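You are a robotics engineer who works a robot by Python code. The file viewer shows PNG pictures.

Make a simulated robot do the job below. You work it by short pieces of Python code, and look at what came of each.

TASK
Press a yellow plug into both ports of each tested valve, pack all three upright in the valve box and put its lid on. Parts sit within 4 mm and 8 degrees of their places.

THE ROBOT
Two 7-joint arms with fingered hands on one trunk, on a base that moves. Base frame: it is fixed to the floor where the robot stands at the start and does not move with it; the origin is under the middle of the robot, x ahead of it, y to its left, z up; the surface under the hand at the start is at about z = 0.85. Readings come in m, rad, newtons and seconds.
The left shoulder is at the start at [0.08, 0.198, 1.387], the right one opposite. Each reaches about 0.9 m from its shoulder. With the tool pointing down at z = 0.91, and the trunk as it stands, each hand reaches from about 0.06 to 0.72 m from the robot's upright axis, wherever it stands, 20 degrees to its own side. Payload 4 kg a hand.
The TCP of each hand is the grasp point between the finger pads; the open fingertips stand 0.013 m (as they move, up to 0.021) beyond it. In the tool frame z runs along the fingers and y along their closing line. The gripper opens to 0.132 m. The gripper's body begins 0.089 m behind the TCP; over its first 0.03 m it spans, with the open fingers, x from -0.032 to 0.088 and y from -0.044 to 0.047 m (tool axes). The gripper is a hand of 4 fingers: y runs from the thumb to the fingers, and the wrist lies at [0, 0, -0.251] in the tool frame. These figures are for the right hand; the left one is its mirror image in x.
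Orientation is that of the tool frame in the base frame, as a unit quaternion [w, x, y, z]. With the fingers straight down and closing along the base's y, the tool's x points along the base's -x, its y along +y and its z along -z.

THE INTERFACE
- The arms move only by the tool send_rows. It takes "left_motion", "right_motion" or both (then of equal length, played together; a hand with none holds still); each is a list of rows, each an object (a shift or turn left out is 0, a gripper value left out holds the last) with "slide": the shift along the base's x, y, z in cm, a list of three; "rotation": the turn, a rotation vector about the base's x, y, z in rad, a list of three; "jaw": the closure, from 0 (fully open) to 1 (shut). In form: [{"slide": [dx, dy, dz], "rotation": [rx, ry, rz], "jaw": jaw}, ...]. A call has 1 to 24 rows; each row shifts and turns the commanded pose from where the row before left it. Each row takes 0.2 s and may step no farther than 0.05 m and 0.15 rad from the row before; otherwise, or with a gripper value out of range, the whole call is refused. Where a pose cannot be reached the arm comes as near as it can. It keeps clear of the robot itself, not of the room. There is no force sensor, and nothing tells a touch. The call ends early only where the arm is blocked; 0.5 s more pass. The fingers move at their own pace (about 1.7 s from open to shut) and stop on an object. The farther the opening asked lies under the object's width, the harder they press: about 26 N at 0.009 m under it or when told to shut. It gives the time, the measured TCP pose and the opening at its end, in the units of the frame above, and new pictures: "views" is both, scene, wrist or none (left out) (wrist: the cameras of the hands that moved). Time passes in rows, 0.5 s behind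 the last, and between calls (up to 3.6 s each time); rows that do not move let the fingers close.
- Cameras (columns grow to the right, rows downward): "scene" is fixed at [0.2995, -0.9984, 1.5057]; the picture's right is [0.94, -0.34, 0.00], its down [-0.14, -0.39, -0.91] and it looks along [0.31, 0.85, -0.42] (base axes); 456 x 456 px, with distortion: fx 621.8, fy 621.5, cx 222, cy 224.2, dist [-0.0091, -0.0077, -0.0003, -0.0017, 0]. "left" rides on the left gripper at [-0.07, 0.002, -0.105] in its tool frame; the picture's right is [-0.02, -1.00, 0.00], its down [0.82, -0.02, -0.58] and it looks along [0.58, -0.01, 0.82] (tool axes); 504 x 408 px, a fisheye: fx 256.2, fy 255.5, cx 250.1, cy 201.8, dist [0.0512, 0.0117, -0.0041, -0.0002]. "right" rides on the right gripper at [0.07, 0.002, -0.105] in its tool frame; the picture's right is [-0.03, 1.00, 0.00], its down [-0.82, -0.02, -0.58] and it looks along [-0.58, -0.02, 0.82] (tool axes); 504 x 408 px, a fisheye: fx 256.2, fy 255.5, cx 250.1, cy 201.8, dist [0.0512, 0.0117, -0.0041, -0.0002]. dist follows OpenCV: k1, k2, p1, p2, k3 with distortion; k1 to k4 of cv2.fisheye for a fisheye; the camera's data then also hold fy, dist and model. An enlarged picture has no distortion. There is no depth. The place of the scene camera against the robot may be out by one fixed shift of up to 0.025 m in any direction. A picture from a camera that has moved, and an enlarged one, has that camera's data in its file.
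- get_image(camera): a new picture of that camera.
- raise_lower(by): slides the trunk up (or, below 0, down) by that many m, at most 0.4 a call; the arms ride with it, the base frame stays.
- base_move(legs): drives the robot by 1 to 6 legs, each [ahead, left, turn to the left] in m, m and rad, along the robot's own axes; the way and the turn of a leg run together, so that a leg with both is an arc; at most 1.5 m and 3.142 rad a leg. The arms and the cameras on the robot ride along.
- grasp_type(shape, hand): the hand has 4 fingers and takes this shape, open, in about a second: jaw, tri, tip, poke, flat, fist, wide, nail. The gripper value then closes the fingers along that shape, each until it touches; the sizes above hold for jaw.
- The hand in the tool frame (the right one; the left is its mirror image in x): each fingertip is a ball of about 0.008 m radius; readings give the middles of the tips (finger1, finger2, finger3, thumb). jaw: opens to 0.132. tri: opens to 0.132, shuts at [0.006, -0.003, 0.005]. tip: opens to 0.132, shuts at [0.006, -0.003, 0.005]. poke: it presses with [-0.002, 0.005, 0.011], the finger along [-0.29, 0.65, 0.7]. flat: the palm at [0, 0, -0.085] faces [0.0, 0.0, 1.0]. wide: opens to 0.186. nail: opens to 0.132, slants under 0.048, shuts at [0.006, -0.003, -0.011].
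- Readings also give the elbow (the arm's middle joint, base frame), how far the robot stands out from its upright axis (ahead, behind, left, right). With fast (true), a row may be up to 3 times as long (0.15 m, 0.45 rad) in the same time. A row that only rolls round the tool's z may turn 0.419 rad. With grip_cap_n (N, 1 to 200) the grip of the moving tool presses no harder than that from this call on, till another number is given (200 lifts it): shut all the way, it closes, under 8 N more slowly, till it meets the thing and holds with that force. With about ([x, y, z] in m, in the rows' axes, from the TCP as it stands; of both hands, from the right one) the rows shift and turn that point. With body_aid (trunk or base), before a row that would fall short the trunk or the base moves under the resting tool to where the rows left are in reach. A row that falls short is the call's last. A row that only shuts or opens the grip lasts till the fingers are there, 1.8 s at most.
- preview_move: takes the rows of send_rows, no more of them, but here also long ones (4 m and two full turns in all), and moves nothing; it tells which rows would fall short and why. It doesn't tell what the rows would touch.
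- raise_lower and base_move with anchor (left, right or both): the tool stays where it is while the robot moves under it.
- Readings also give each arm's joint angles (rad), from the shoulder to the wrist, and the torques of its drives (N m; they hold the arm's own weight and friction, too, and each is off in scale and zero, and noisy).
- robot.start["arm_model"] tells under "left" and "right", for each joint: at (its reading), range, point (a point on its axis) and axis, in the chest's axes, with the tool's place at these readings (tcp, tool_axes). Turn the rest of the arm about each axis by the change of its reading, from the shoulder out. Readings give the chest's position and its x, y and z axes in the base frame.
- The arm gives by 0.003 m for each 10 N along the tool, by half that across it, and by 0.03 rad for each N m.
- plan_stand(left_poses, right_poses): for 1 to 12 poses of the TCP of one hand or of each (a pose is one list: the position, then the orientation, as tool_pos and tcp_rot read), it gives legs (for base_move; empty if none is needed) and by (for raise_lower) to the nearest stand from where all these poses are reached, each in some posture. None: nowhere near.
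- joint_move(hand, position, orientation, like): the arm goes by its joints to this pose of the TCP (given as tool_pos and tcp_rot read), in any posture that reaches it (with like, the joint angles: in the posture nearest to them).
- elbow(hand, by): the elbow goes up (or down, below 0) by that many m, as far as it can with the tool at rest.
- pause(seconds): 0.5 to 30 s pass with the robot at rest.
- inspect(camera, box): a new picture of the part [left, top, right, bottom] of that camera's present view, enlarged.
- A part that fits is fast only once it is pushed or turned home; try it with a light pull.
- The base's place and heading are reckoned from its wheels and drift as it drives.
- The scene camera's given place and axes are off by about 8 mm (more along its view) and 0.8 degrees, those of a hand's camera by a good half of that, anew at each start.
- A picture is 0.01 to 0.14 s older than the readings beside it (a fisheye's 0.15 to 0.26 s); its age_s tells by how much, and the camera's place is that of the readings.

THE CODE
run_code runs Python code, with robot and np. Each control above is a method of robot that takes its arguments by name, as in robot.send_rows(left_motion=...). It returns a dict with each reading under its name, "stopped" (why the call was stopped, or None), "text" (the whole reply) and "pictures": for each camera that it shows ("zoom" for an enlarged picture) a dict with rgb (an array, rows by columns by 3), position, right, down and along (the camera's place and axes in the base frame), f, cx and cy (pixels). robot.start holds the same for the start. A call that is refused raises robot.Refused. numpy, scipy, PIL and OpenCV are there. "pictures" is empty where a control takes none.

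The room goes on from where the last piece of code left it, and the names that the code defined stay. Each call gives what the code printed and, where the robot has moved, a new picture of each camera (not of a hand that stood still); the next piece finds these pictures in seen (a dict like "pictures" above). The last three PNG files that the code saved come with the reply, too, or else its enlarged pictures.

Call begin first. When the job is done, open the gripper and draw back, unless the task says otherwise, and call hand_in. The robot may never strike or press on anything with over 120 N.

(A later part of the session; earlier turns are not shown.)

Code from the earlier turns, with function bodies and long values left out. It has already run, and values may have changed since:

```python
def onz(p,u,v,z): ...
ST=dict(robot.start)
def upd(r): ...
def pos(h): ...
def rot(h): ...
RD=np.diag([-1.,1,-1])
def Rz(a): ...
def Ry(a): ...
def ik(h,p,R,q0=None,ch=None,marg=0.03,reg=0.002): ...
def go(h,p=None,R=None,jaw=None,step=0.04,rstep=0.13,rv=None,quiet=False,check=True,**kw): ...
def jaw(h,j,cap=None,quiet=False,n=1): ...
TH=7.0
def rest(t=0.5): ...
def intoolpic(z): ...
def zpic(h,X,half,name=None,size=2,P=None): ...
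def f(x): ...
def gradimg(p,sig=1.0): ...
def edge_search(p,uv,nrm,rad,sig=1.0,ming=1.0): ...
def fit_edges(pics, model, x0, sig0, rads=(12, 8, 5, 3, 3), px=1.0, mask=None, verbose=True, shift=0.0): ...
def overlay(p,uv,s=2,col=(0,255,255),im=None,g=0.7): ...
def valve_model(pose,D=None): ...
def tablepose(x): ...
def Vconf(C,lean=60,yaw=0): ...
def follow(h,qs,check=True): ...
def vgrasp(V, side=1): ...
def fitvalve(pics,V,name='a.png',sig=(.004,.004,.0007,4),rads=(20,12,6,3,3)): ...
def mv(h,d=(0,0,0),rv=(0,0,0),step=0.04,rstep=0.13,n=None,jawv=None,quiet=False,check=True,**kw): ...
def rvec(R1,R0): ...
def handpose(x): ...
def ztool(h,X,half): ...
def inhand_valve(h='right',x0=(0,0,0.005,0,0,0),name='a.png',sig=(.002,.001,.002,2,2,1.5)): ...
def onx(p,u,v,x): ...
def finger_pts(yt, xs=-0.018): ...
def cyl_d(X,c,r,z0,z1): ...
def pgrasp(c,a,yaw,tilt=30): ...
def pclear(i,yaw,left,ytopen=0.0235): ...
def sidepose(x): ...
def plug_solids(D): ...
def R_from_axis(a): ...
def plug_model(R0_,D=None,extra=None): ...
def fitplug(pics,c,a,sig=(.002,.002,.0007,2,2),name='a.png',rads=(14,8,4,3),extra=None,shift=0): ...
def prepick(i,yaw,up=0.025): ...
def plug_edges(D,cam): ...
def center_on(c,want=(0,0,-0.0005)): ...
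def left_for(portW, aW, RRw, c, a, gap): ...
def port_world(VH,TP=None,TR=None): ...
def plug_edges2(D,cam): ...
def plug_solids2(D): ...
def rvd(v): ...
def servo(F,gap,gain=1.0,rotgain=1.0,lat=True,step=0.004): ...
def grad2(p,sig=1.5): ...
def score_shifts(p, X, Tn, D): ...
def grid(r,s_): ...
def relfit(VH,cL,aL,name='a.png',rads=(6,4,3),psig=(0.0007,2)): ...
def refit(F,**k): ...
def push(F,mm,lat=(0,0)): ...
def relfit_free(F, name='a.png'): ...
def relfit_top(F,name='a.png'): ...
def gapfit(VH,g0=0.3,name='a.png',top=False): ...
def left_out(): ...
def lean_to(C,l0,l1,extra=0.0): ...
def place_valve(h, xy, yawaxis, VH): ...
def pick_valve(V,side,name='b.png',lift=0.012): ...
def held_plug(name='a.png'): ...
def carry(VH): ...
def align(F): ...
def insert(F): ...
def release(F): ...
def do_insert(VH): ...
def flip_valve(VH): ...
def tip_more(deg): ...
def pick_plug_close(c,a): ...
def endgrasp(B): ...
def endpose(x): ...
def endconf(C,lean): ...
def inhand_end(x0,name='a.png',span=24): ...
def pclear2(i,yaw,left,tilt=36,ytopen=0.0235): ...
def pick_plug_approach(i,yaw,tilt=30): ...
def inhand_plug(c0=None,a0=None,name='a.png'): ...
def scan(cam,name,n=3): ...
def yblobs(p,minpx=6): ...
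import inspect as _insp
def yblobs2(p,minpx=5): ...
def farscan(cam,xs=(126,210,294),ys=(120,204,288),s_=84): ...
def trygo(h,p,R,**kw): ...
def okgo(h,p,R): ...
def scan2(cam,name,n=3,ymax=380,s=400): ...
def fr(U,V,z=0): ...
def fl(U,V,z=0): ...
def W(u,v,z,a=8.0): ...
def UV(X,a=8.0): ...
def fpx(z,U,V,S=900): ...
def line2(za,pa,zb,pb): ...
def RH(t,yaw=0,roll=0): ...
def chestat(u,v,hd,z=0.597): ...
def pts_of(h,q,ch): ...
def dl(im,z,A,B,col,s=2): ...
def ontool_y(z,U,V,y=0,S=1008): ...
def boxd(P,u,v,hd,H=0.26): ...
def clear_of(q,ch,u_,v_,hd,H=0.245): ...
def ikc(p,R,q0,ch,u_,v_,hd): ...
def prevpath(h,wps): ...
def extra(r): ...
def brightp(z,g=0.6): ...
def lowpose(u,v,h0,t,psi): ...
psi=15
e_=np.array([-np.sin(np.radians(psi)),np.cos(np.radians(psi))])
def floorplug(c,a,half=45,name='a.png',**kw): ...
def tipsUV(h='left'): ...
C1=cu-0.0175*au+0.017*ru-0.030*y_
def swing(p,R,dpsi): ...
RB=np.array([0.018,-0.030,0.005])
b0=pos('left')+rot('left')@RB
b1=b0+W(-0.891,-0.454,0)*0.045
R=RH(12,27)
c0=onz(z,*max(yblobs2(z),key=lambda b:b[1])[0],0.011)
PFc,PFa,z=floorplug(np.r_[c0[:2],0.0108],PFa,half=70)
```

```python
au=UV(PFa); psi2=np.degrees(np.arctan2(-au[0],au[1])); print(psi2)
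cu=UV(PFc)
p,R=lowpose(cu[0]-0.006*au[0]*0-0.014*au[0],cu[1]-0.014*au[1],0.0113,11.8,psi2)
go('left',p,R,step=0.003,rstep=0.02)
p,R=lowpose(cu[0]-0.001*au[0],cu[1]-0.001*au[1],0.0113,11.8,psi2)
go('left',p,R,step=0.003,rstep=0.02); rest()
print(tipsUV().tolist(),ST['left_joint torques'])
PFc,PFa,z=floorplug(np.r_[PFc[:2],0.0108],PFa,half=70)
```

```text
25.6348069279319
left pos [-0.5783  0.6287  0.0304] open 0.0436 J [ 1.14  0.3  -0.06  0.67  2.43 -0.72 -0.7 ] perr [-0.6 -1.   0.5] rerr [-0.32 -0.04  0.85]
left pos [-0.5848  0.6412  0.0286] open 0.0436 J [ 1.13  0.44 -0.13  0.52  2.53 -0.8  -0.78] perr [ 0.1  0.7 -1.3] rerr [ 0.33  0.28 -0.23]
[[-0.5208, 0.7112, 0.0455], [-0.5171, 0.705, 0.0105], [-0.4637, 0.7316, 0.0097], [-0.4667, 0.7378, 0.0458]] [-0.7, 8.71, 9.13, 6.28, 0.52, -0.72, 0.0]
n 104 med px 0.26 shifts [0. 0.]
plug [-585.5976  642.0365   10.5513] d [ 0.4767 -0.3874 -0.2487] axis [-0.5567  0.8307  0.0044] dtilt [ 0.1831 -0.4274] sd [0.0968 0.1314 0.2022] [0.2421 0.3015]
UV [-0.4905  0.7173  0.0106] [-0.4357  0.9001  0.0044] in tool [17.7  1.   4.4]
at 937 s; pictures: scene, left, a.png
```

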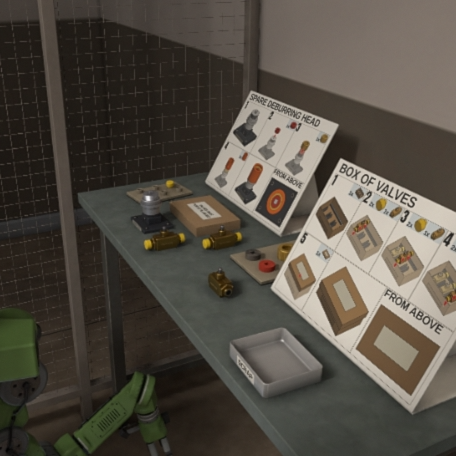

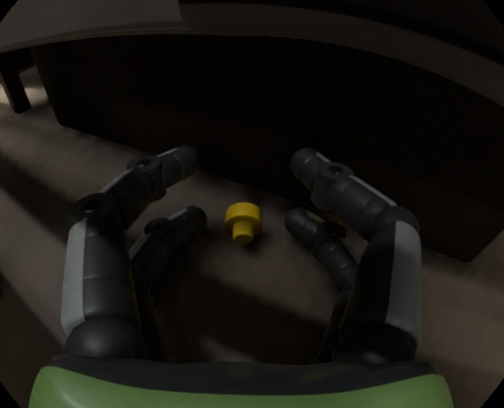

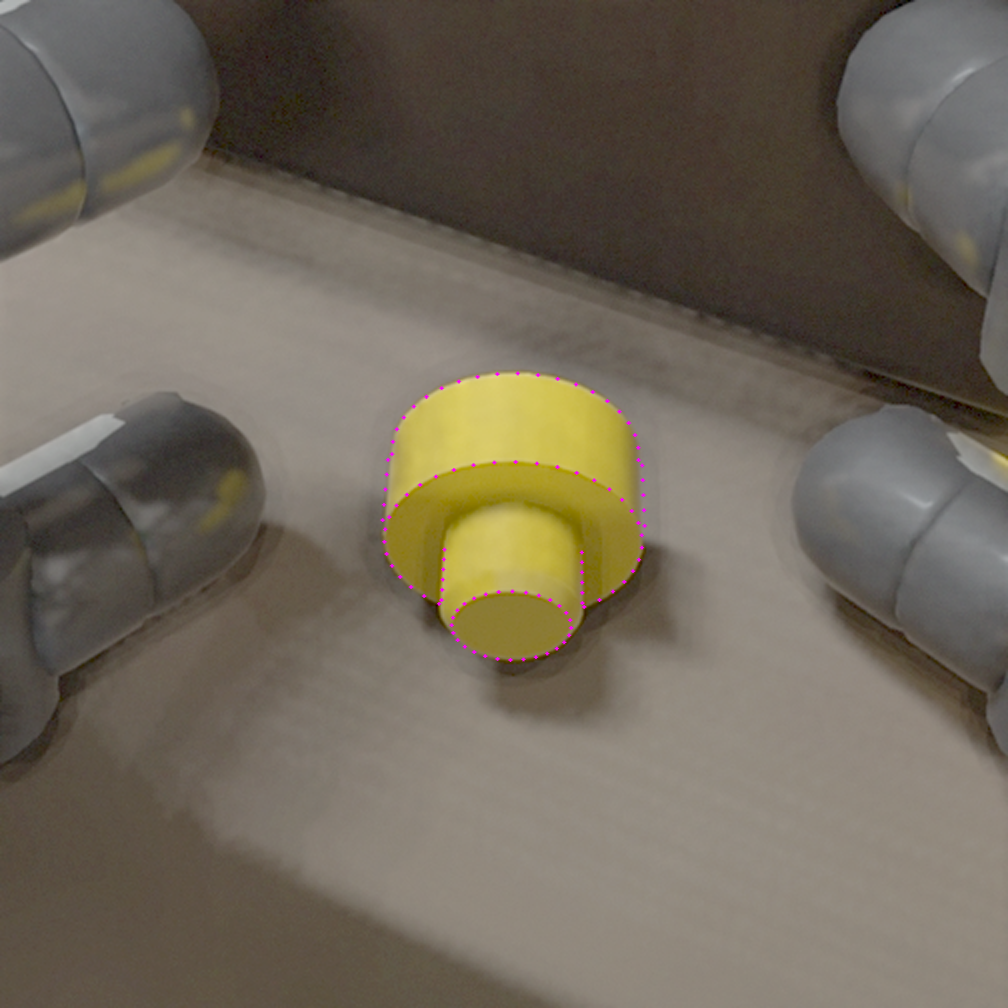

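```python
jaw('left',0.82,cap=6,n=2); jaw('left',1.0,cap=6,n=4); rest()
print(tipsUV().tolist())
PFc,PFa,z=floorplug(PFc,PFa,half=70,sig=(.002,.002,.001,5,5))
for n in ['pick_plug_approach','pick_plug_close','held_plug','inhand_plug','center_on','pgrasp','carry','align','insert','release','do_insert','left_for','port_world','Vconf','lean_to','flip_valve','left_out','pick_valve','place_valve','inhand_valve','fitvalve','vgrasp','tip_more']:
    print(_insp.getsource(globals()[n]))
```

```text
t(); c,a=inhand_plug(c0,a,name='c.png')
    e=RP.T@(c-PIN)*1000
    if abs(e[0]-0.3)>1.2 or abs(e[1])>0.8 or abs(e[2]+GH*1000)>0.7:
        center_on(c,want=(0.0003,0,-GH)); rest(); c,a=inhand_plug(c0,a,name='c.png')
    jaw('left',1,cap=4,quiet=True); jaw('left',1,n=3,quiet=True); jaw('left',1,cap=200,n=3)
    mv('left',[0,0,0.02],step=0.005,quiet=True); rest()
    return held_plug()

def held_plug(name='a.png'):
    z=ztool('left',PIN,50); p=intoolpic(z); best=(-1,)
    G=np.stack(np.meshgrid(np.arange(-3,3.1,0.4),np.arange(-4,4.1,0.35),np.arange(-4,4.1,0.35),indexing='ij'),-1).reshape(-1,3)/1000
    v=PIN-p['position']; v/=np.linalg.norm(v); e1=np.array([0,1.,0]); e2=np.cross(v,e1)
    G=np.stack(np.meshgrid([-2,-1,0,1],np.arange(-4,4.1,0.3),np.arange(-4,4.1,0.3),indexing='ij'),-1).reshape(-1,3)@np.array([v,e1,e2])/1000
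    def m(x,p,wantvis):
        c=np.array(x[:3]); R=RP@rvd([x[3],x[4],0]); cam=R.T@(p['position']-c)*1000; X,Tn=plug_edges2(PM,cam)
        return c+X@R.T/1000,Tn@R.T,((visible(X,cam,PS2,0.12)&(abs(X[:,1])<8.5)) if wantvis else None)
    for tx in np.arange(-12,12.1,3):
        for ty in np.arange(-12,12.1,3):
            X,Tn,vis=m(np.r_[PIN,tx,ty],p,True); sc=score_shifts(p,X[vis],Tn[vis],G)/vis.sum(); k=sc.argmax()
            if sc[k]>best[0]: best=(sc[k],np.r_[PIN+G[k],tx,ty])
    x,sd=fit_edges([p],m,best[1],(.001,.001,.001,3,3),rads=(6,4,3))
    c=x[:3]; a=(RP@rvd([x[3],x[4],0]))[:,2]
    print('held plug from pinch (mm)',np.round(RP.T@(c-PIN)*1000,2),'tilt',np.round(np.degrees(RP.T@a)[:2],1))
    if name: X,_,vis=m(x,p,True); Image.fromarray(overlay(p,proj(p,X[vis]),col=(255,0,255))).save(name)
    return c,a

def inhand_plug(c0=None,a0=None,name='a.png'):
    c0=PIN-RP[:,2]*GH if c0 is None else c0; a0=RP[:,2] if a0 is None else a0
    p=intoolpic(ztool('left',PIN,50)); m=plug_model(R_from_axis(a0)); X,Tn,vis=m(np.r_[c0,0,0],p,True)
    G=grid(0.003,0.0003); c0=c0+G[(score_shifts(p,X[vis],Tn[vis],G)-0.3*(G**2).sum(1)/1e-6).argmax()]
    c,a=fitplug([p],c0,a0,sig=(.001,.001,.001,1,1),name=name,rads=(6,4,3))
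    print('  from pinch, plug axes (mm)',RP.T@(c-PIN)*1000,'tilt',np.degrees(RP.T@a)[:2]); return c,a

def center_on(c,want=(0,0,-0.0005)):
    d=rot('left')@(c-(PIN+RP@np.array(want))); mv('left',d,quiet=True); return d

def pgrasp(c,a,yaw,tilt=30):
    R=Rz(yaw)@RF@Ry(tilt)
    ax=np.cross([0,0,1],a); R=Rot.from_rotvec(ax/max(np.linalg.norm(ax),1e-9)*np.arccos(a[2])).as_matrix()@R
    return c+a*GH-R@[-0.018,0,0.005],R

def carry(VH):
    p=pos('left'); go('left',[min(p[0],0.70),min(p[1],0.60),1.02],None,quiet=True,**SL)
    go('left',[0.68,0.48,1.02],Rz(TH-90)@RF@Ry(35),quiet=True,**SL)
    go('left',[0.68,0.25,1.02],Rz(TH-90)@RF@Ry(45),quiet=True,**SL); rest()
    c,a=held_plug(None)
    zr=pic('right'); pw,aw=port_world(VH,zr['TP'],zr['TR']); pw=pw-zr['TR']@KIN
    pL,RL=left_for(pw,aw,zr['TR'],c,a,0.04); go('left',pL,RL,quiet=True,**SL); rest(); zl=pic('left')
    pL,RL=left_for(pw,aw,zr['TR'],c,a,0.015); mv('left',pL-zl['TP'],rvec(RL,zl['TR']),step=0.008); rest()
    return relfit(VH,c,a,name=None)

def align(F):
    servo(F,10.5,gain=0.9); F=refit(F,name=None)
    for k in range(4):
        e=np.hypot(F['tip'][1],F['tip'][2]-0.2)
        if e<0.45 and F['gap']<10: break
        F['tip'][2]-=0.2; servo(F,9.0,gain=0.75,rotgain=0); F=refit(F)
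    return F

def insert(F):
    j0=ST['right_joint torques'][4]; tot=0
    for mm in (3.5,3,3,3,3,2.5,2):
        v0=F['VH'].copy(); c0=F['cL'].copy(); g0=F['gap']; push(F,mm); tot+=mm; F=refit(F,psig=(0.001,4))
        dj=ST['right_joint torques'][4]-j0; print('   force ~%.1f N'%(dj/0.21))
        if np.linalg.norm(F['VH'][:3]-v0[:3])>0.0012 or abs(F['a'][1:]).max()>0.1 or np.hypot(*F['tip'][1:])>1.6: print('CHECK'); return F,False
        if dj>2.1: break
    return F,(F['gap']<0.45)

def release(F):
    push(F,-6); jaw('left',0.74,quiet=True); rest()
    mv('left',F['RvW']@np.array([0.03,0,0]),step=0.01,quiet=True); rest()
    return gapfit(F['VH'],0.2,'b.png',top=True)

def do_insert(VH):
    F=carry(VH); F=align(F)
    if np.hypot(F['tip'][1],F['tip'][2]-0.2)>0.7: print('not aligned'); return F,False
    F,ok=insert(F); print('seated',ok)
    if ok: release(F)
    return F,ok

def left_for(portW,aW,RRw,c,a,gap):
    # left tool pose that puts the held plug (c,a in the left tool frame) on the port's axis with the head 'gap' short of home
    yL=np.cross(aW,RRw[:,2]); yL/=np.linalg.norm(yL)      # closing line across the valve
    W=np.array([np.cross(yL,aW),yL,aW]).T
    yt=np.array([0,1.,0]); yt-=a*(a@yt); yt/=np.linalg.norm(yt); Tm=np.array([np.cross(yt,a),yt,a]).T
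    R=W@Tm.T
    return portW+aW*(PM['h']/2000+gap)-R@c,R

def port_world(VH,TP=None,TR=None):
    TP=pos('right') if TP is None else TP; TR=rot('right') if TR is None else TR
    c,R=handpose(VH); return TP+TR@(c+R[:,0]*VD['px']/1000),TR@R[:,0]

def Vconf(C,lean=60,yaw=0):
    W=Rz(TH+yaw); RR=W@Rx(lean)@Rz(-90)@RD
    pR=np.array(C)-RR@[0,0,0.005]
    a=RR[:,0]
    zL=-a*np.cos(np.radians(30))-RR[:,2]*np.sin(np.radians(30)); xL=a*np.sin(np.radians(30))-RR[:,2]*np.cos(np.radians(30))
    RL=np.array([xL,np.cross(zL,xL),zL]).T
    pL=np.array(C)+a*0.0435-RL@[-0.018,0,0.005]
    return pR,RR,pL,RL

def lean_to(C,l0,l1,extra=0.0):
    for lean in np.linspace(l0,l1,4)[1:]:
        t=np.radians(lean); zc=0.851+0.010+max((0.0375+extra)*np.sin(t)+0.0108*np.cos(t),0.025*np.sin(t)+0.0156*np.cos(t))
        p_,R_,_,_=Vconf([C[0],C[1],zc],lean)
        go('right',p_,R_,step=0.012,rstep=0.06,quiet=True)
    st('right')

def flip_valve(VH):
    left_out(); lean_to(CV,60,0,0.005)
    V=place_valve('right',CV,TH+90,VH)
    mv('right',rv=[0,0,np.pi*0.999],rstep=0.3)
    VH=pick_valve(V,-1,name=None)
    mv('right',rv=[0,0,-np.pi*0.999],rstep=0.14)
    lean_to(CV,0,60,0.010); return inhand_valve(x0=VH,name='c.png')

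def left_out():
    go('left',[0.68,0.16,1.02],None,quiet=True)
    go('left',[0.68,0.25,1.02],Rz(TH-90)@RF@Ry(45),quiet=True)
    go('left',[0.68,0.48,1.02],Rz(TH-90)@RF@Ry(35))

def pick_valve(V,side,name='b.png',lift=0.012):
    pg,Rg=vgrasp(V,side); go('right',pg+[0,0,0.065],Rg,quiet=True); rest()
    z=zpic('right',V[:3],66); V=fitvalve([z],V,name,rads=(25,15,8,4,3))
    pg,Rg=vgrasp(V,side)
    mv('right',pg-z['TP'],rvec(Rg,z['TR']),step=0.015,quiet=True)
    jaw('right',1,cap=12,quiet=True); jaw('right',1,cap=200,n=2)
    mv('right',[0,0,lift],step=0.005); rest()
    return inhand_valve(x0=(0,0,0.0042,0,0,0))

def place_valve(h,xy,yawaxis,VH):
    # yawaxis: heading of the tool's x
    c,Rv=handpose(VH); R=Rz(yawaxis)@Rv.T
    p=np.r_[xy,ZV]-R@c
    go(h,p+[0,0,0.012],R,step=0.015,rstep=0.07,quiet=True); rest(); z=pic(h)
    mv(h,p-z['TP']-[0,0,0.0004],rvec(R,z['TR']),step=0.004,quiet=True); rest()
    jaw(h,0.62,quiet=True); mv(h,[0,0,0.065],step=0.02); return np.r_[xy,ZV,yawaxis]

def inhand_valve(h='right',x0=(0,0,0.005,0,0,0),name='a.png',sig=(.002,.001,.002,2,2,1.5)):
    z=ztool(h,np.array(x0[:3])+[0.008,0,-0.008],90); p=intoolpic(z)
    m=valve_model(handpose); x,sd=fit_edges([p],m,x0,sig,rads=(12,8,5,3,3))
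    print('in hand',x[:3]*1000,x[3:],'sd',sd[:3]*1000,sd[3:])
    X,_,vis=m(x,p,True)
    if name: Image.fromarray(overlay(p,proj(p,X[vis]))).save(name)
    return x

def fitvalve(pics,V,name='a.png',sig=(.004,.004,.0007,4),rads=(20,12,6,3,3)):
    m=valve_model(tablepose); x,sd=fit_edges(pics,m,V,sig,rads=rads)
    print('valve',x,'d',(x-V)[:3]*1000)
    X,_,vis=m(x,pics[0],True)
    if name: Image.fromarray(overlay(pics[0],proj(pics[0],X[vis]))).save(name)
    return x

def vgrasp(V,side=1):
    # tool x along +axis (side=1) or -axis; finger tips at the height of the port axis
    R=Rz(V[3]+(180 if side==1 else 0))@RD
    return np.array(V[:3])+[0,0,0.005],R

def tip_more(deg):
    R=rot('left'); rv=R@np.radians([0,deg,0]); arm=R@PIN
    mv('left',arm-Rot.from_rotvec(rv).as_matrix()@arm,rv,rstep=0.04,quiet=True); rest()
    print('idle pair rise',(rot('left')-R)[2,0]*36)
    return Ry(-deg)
at 941 s; pictures: scene, left, a.png
```

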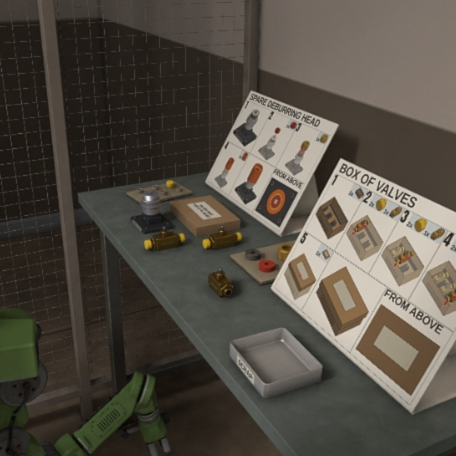

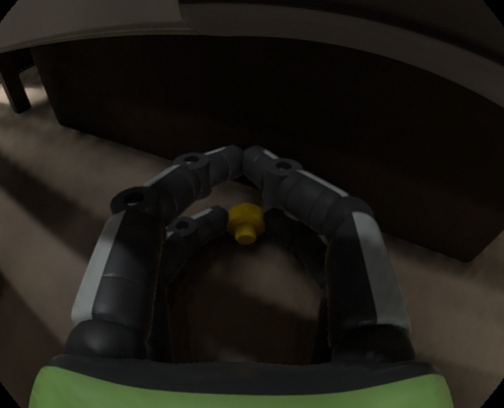

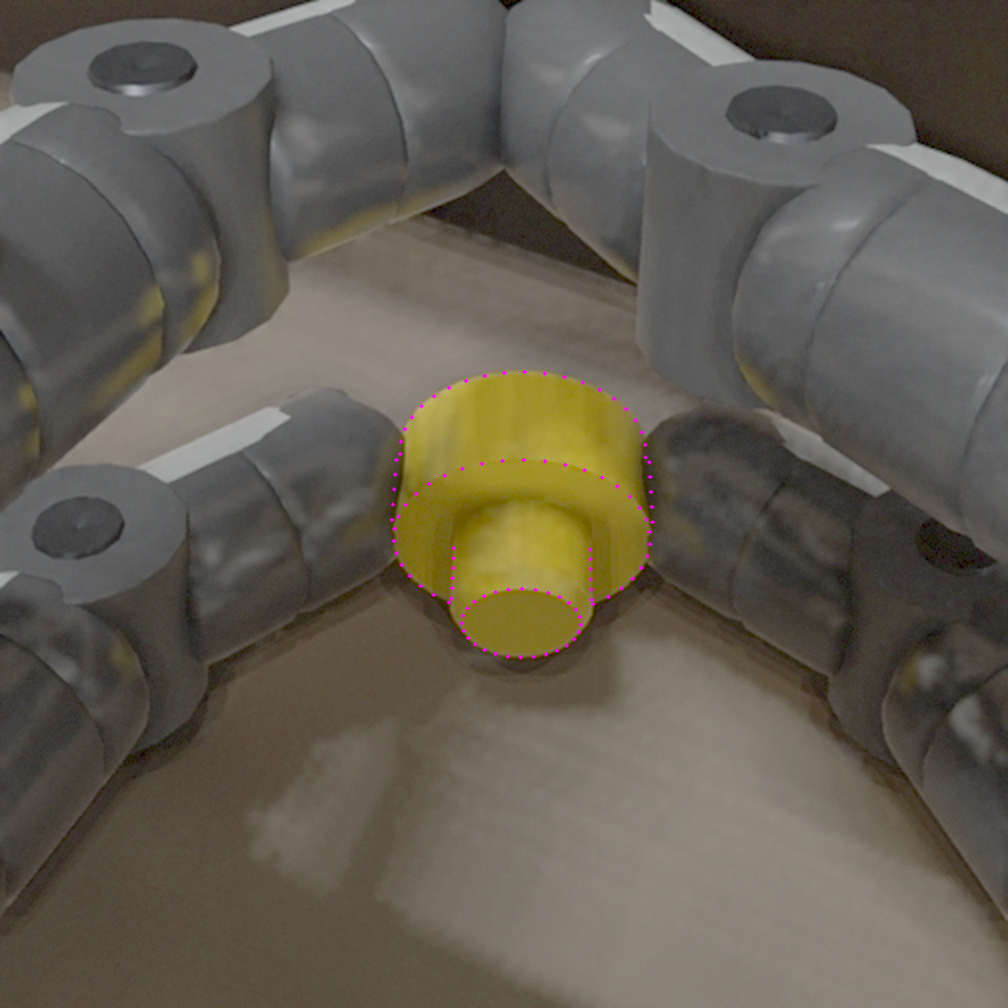

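```python
def heldfit(c,a,name=None,h='left',half=55):
    p=brightp(intoolpic(ztool(h,c,half)))
    import io,contextlib
    with contextlib.redirect_stdout(io.StringIO()):
        c2,a2=fitplug([p],c,a,sig=(.002,.002,.002,5,5),rads=(16,10,6,4,3),name=name)
    print('held',np.round(c2*1000,1),np.round(a2,3),'open',ST[h+'_opening'],'t',ST['t']); return c2,a2
hc,ha=heldfit(z['TR'].T@(PFc-z['TP']),z['TR'].T@PFa)
mv('left',W(0.003,-0.012,0.002),step=0.004); hc,ha=heldfit(hc,ha)
mv('left',W(0.005,-0.03,0.004),step=0.008); hc,ha=heldfit(hc,ha)
r=upd(robot.raise_lower(by=0.04,anchor='left')); print(extra(r),ST['left_joint angles'],UV(pos('left')))
hc,ha=heldfit(hc,ha,name='a.png')
```

```text
held [18.3 -0.4  4.5] [-0.199  0.011  0.98 ] open 0.0015 t 940.8
left pos [-0.5814  0.6294  0.0319] open 0.0015 J [ 1.15  0.33 -0.07  0.64  2.43 -0.77 -0.69]
held [18.3 -0.4  4.5] [-0.2    0.007  0.98 ] open 0.0015 t 941.9
left pos [-0.5714  0.6006  0.0359] open 0.0015 J [ 1.22  0.19  0.    0.78  2.28 -0.77 -0.54]
held [18.4 -0.4  4.5] [-0.197  0.008  0.98 ] open 0.0015 t 943.2
['t: 944.4', 'left hand out of reach, approached as far as the arm can: row 1', 'trunk travel left (down, up): [-0.05, 0.79]', 'robot x, y, heading: [0.0592, 0.1743, 1.52]', 'chest position: [0.0601, 0.1765, 0.6406]'] [1.218, 0.393, -0.082, 0.428, 2.538, -0.932, -0.782] [-0.4817  0.6733  0.0338]
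held [18.4 -0.4  4.5] [-0.196  0.01   0.981] open 0.0015 t 944.4
at 944 s; pictures: scene, right, left, a.png
```

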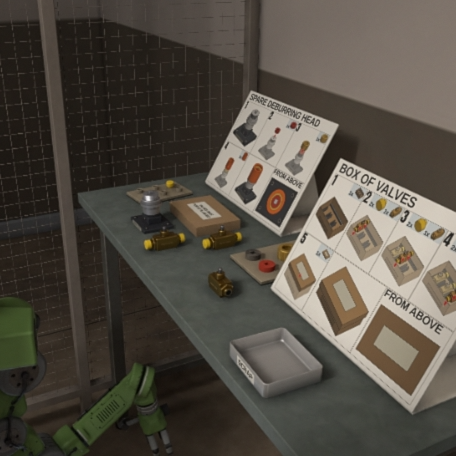

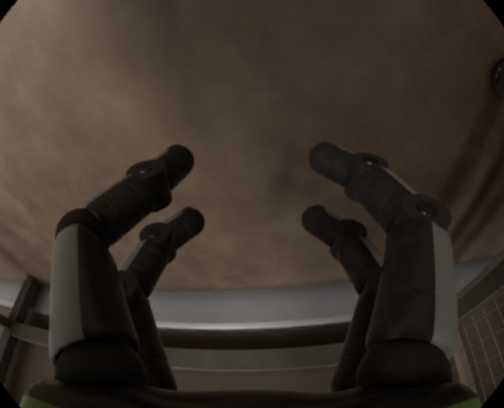

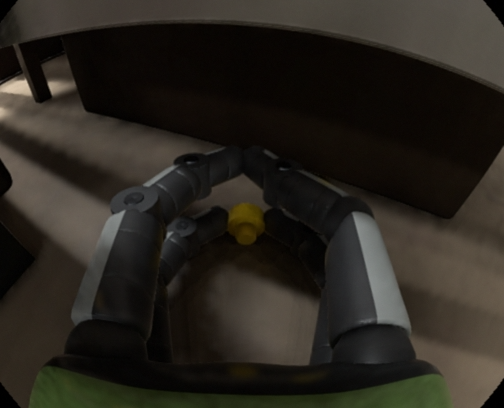

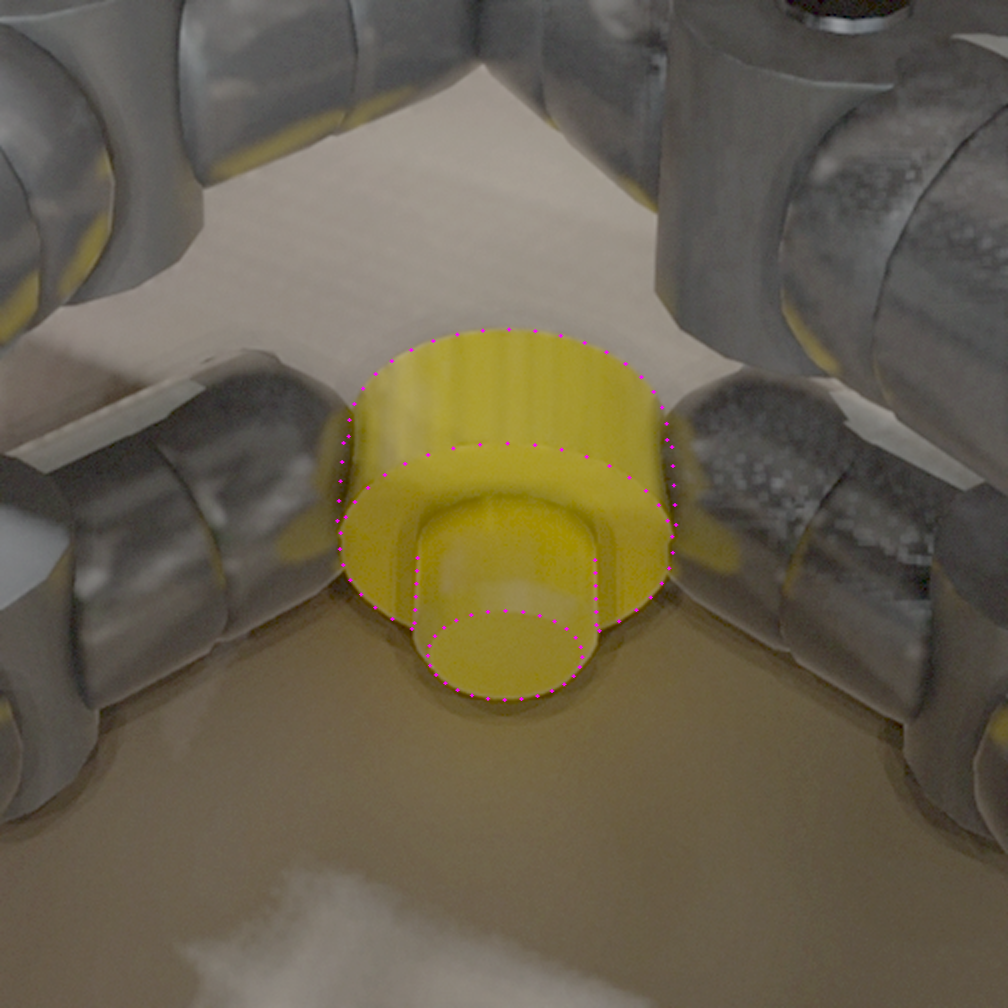

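```python
go('left',W(-0.47,0.62,0.05),RH(17,18),step=0.01,rstep=0.04); hc,ha=heldfit(hc,ha)
go('left',W(-0.45,0.56,0.10),RH(30,10),step=0.012,rstep=0.04); hc,ha=heldfit(hc,ha)
print(UV(pos('right')),ST['stands out'],ST['chest position'])
```

```text
left pos [-0.5519  0.5492  0.0518] open 0.0015 J [ 1.41  0.01  0.23  0.78  1.9  -1.   -0.2 ] perr [-0.2  0.6  1.8] rerr [-0.26 -0.12 -0.22]
held [18.3 -0.4  4.6] [-0.209  0.014  0.978] open 0.0015 t 945.9
left pos [-0.5257  0.4938  0.1011] open 0.0015 J [ 1.56 -0.28  0.56  1.07  1.47 -1.34  0.36] perr [-2.1  1.9  1.1] rerr [0.04 0.01 0.24]
held [18.3 -0.5  4.6] [-0.197  0.014  0.98 ] open 0.0015 t 947.9
[0.6522 0.2709 0.1872] [0.315, 0.275, 0.641, 0.57] [0.0595, 0.176, 0.6423]
at 948 s; pictures: scene, left, 1815_zoom.png, 1818_zoom.png
```

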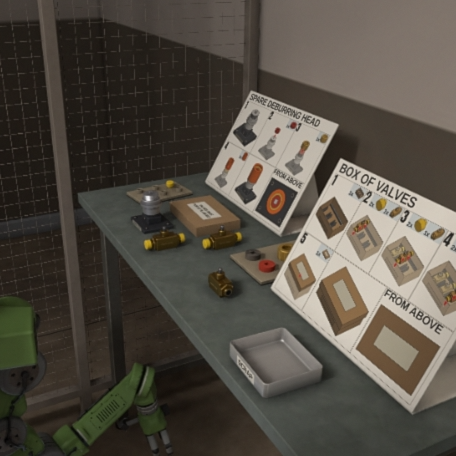

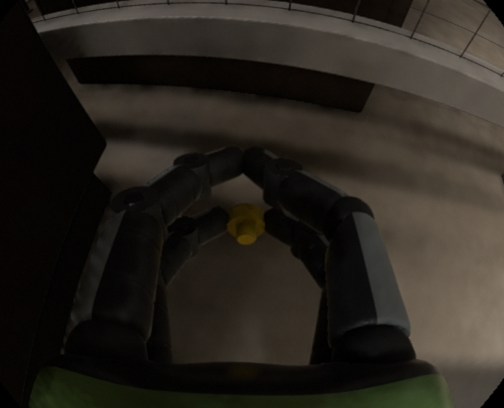

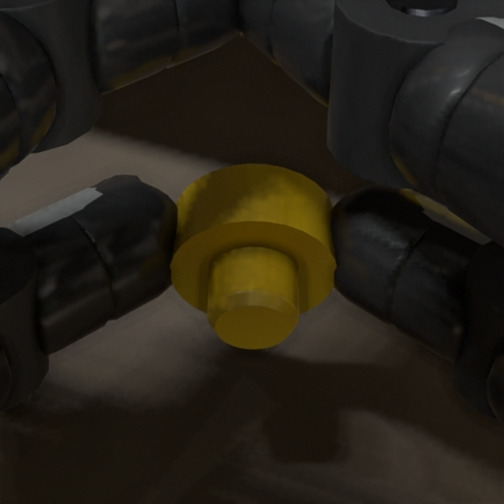

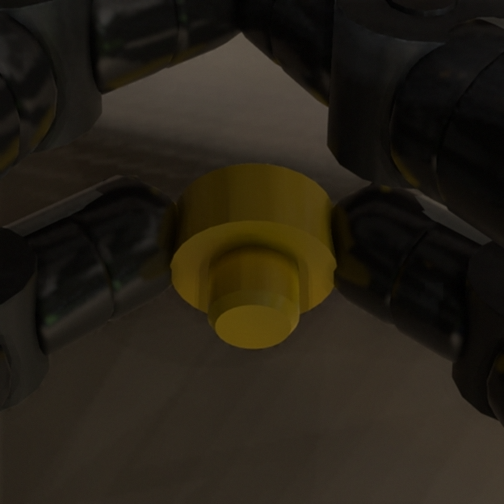

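```python
def legto(x,y,hd):
    b=ST['robot x, y, heading']; d=Rz(np.degrees(b[2])).T@np.array([x-b[0],y-b[1],0]); return d[0],d[1],np.radians(hd)-b[2]
def baseto(x,y,hd,first='move',**kw):
    a,l,t=legto(x,y,hd); legs=[]
    if first=='move':
        if np.hypot(a,l)>0.002: legs.append([float(a),float(l),0.0])
        if abs(t)>0.003: legs.append([0.0,0.0,float(t)])
    else:
        d=Rz(np.degrees(t)).T@[a,l,0]
        if abs(t)>0.003: legs.append([0.0,0.0,float(t)])
        if np.hypot(a,l)>0.002: legs.append([float(d[0]),float(d[1]),0.0])
    r=upd(robot.base_move(legs=legs,**kw)); b=ST['robot x, y, heading']
    print('base',b[:2],round(np.degrees(b[2]),1),[l for l in extra(r) if not l.startswith(('t:','trunk','robot x','chest'))],r['stopped']); return r
r=upd(robot.raise_lower(by=0.03,anchor='left'))
baseto(*W(0.03,-0.02,0)[:2],98,anchor='left'); hc,ha=heldfit(hc,ha)
print(UV(pos('left')),UV(pos('right')),ST['left_joint angles'])
trygo('left',W(-0.41,0.53,0.17),RH(45,5),step=0.015,rstep=0.05)
baseto(*W(-0.125,-0.04,0)[:2],98,anchor='left'); hc,ha=heldfit(hc,ha,name='a.png')
print(UV(pos('left')),UV(pos('right')),ST['left_joint angles'],ST['stands out'])
```

```text
base [0.0334, -0.0165] 97.8 [] None
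held [18.3 -0.4  4.6] [-0.2    0.012  0.98 ] open 0.0015 t 955.3
[-0.4497  0.5612  0.1001] [0.5709 0.1924 0.2176] [0.717, -0.012, 0.436, 0.801, 1.279, -0.607, 0.37]
left pos [-0.4778  0.4662  0.1702] open 0.0015 J [ 0.67 -0.37  0.97  0.94  0.8  -1.06  1.08] perr [ 2.  -1.6  0.2] rerr [ 0.2   0.11 -0.04]
base [-0.1233, -0.0513] 98.1 [] None
held [18.4 -0.5  4.8] [-0.199  0.009  0.98 ] open 0.0015 t 961.2
[-0.412   0.5284  0.169 ] [0.4084 0.1759 0.2175] [0.216, -0.602, 1.066, 1.063, 0.365, -0.871, 1.607] [0.597, 0.275, 0.334, 0.571]
at 961 s; pictures: scene, right, left, a.png
```

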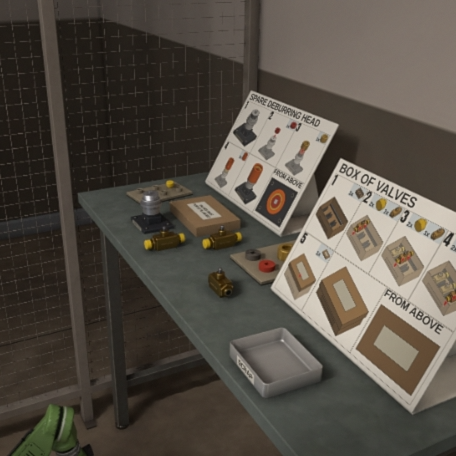

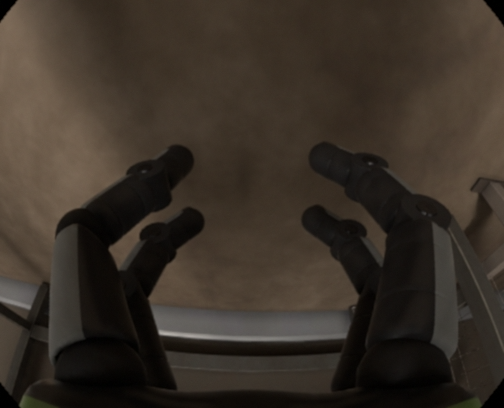

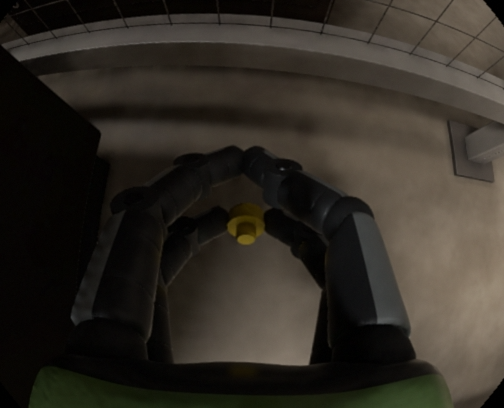

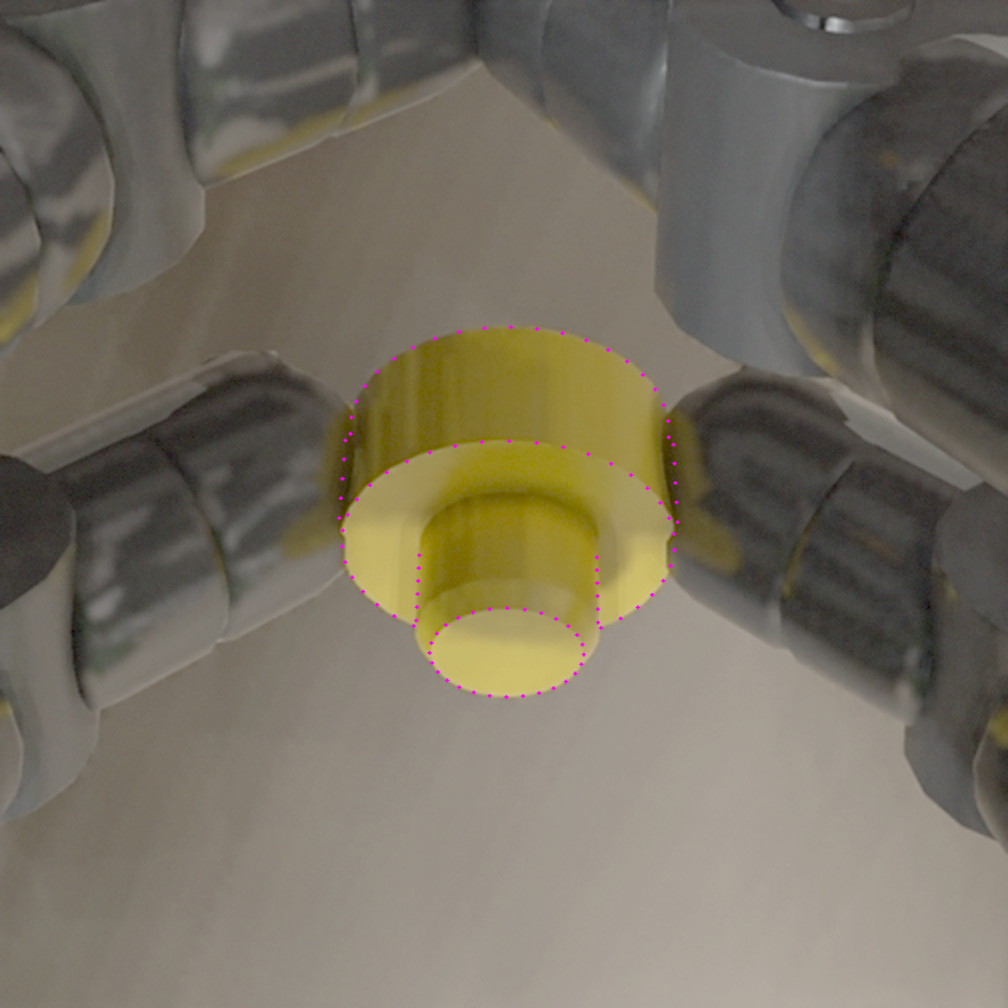

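```python
go('left',W(-0.33,0.53,0.30),RH(45,0),step=0.02,rstep=0.05)
mv('right',[0,0,0.06])
print(ST['trunk travel left (down, up)'],ST['chest position'])
r=upd(robot.raise_lower(by=0.36)); r=upd(robot.raise_lower(by=float(min(0.4,1.395-ST['chest position'][2]))))
print(extra(r),UV(pos('left')),UV(pos('right')),ST['stands out'])
hc,ha=heldfit(hc,ha)
baseto(*W(-0.05,-0.07,0)[:2],7); hc,ha=heldfit(hc,ha,name='a.png')
print(pos('left'),pos('right'),ST['stands out'])
```

```text
STOPPED: stopped in row 3 (left hand): the arm was blocked; the commanded pose is now the measured one
t: 962.2
left_tool_pos: [-0.468, 0.4694, 0.19]
left_tcp_rot: [-0.238, 0.719, -0.58, -0.3]
left_opening: 0.0015
left_shape: jaw
left_fingertips: [[-0.0178, 0.0072, 0.0057], [0.0177, 0.0151, 0.0053], [0.0176, -0.0174, 0.0042], [-0.0188, -0.0049, 0.0051]]
left_joint angles: [0.183, -0.639, 1.119, 1.094, 0.351, -0.925, 1.66]
left_joint torques: [-0.73, 3.83, 12.71, 9.38, 0.1, 0.54, 0.08]
left_elbow: [-0.3304, 0.0047, 0.4046]
right_tool_pos: [0.38, 0.2309, 0.2174]
right_tcp_rot: [0.089, -0.126, 0.988, 0.011]
right_opening: 0.0526
right_shape: jaw
right_fingertips: [[0.0176, 0.0343, 0.0051], [-0.018
left pos [-0.468   0.4694  0.19  ] open 0.0015 J [ 0.18 -0.64  1.12  1.09  0.35 -0.92  1.66] perr [ -67.4   -9.5 -110. ] rerr [-0.03  0.33  4.35]
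Traceback (most recent call last):
  File "code154", line 1, in <module>
    go('left',W(-0.33,0.53,0.30),RH(45,0),step=0.02,rstep=0.05)
    ~~^^^^^^^^^^^^^^^^^^^^^^^^^^^^^^^^^^^^^^^^^^^^^^^^^^^^^^^^^
  File "code11", line 19, in go
    if r.get('stopped'): raise RuntimeError('stopped')
                         ^^^^^^^^^^^^^^^^^^^^^^^^^^^^^
RuntimeError: stopped
at 962 s; pictures: scene, left
```

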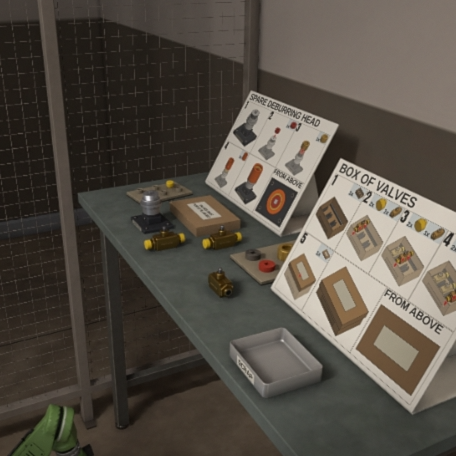

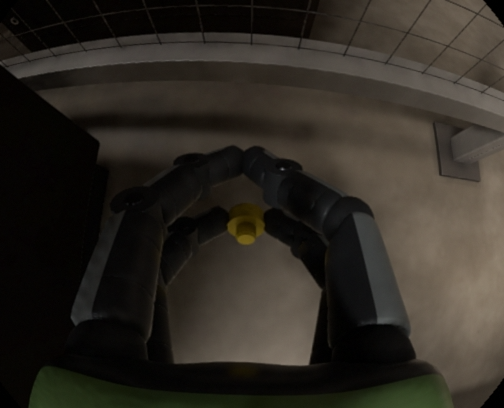

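```python
r=upd(robot.raise_lower(by=0.02,anchor='left')); print(extra(r),ST['left_joint angles'],ST['left_joint torques'])
mv('right',[0,0,0.04])
r=upd(robot.raise_lower(by=0.36)); print(extra(r)); r=upd(robot.raise_lower(by=float(min(0.4,1.395-ST['chest position'][2]))))
print(extra(r),UV(pos('left')),UV(pos('right')),ST['stands out'])
hc,ha=heldfit(hc,ha,name='a.png')
```

```text
['t: 963.3', 'trunk travel left (down, up): [-0.099, 0.741]', 'robot x, y, heading: [-0.1233, -0.0513, 1.713]', 'chest position: [-0.1226, -0.0538, 0.6878]'] [0.183, -0.611, 1.08, 1.059, 0.339, -0.871, 1.637] [-0.65, 3.62, 12.5, 9.18, 0.11, 0.49, 0.05]
right pos [0.3821 0.2314 0.2772] open 0.0526 J [ 1.17 -0.41  0.87  1.65  0.94 -2.52 -0.31]
['t: 969.2', 'trunk travel left (down, up): [-0.459, 0.381]', 'robot x, y, heading: [-0.1233, -0.0513, 1.713]', 'chest position: [-0.1227, -0.0541, 1.0464]']
['t: 975.0', 'trunk travel left (down, up): [-0.807, 0.033]', 'robot x, y, heading: [-0.1233, -0.0513, 1.713]', 'chest position: [-0.1221, -0.0518, 1.3941]'] [-0.3994  0.5291  0.8979] [0.409  0.1768 0.9863] [0.598, 0.275, 0.322, 0.571]
held [18.1 -0.5  4.5] [-0.202  0.008  0.979] open 0.0015 t 975.0
at 975 s; pictures: scene, right, left, a.png
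```

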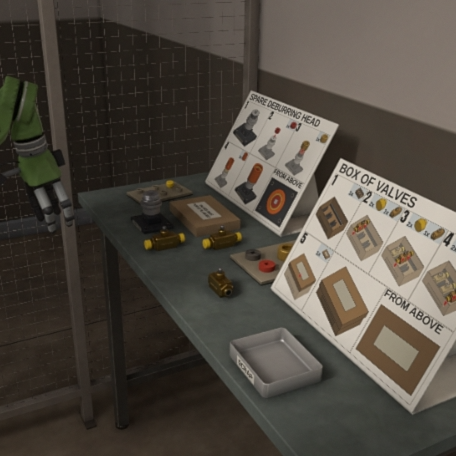

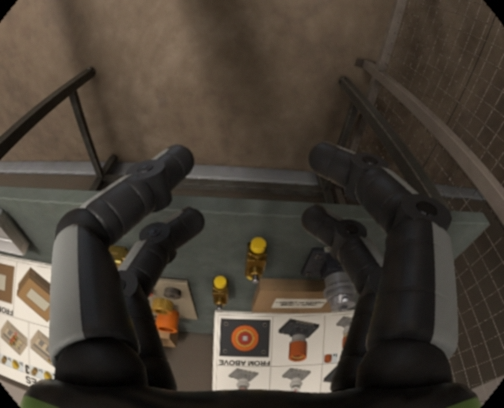

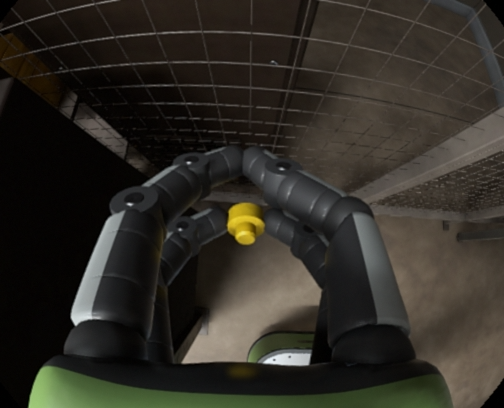

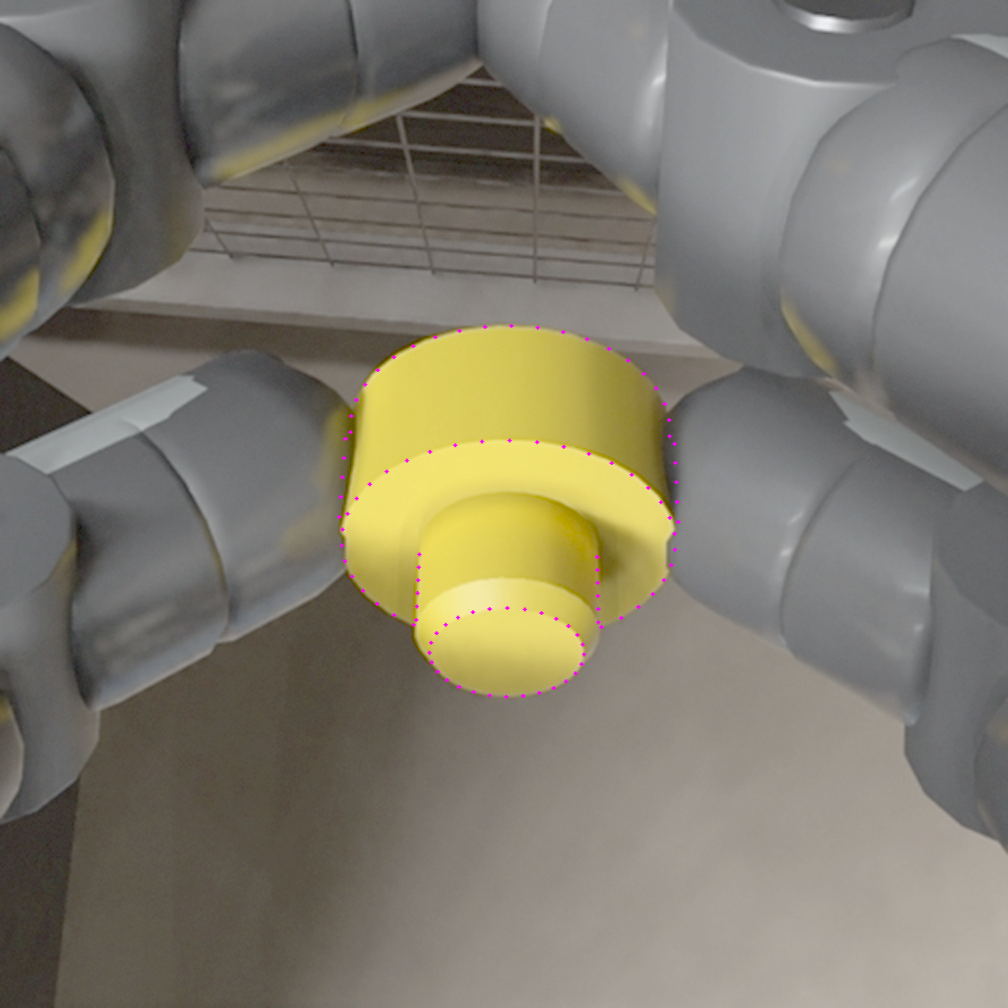

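```python
baseto(*W(-0.125,-0.10,0)[:2],7); hc,ha=heldfit(hc,ha)
print(pos('left'),pos('right'),ST['stands out'])
def RB_(t,yaw=0): return Rz(TH+yaw)@RD@Ry(-(90-t))
b=ST['robot x, y, heading']
pt=np.array([b[0],b[1],0])+Rz(TH)@[0.66,0.17,0.95]
q,e=ik('left',pt,RB_(40)); print(np.round(q,2),e); prevpath('left',[(pt,RB_(40))])
```

```text
base [-0.1073, -0.12] 9.0 [] None
held [18.2 -0.4  5.4] [-0.208  0.006  0.978] open 0.0015 t 979.8
[0.4098 0.2352 0.8979] [ 0.1853 -0.6176  0.986 ] [0.599, 0.275, 0.322, 0.571]
[-0.11 -0.31  1.09  0.81  0.13 -0.84  1.9 ] 2.5722248572433756e-07
6 every row is in reach
left fingertips at the last pose, as now bent (base frame): [[0.541, 0.139, 0.961], [0.516, 0.145, 0.934], [0.52, 0.112, 0.934], [0.542, 0.127, 0.961]]
at 980 s; pictures: scene, right, left, 1839_zoom.png
```

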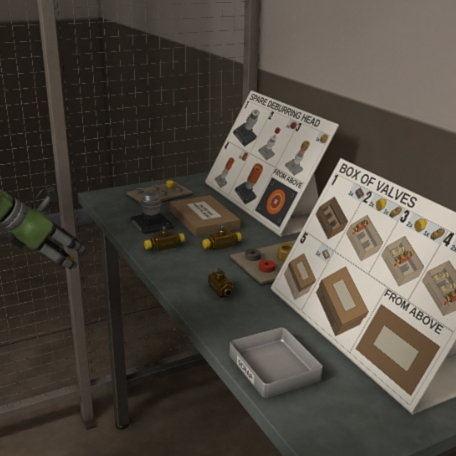

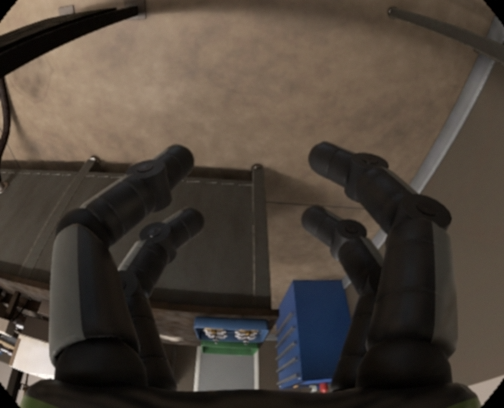

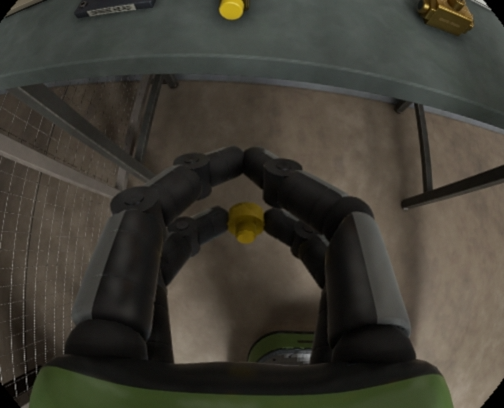

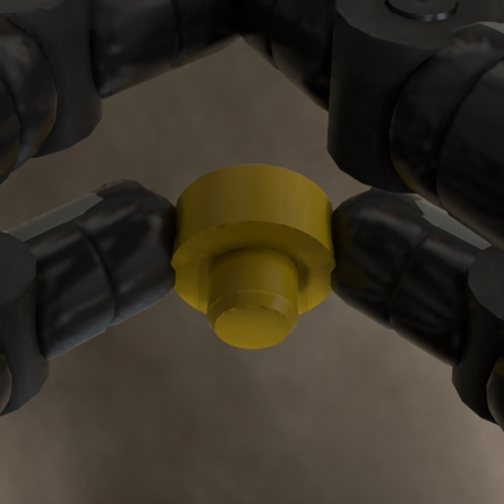

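```python
go('left',pos('left')+[0.04,-0.02,0.055],None,step=0.012)
go('left',pt,RB_(40),step=0.015,rstep=0.05)
SPOT=Rz(TH)@np.array([0.675,0.085,0]); print(SPOT)
d=SPOT[:2]-pos('left')[:2]; b=ST['robot x, y, heading']
baseto(b[0]+d[0],b[1]+d[1],np.degrees(b[2])); rest(); hc,ha=heldfit(hc,ha)
print(pos('left'),pos('right'))
```

```text
left pos [0.4485 0.2157 0.9538] open 0.0015 J [ 0.09 -0.57  1.21  1.02  0.28 -1.02  1.82] perr [-1.3  0.5  0.9]
left pos [0.528  0.13   0.9504] open 0.0015 J [-0.11 -0.31  1.07  0.85  0.14 -0.87  1.91] perr [0.9 0.8 0.4] rerr [-0.03  0.36  0.08]
[0.6596 0.1666 0.    ]
base [0.021, -0.0837] 9.3 [] None
held [18.2 -0.4  5.5] [-0.209  0.005  0.978] open 0.0015 t 986.9
[0.658  0.1683 0.9492] [ 0.317  -0.5801  0.9856]
at 987 s; pictures: scene, right, left, 1848_zoom.png
```

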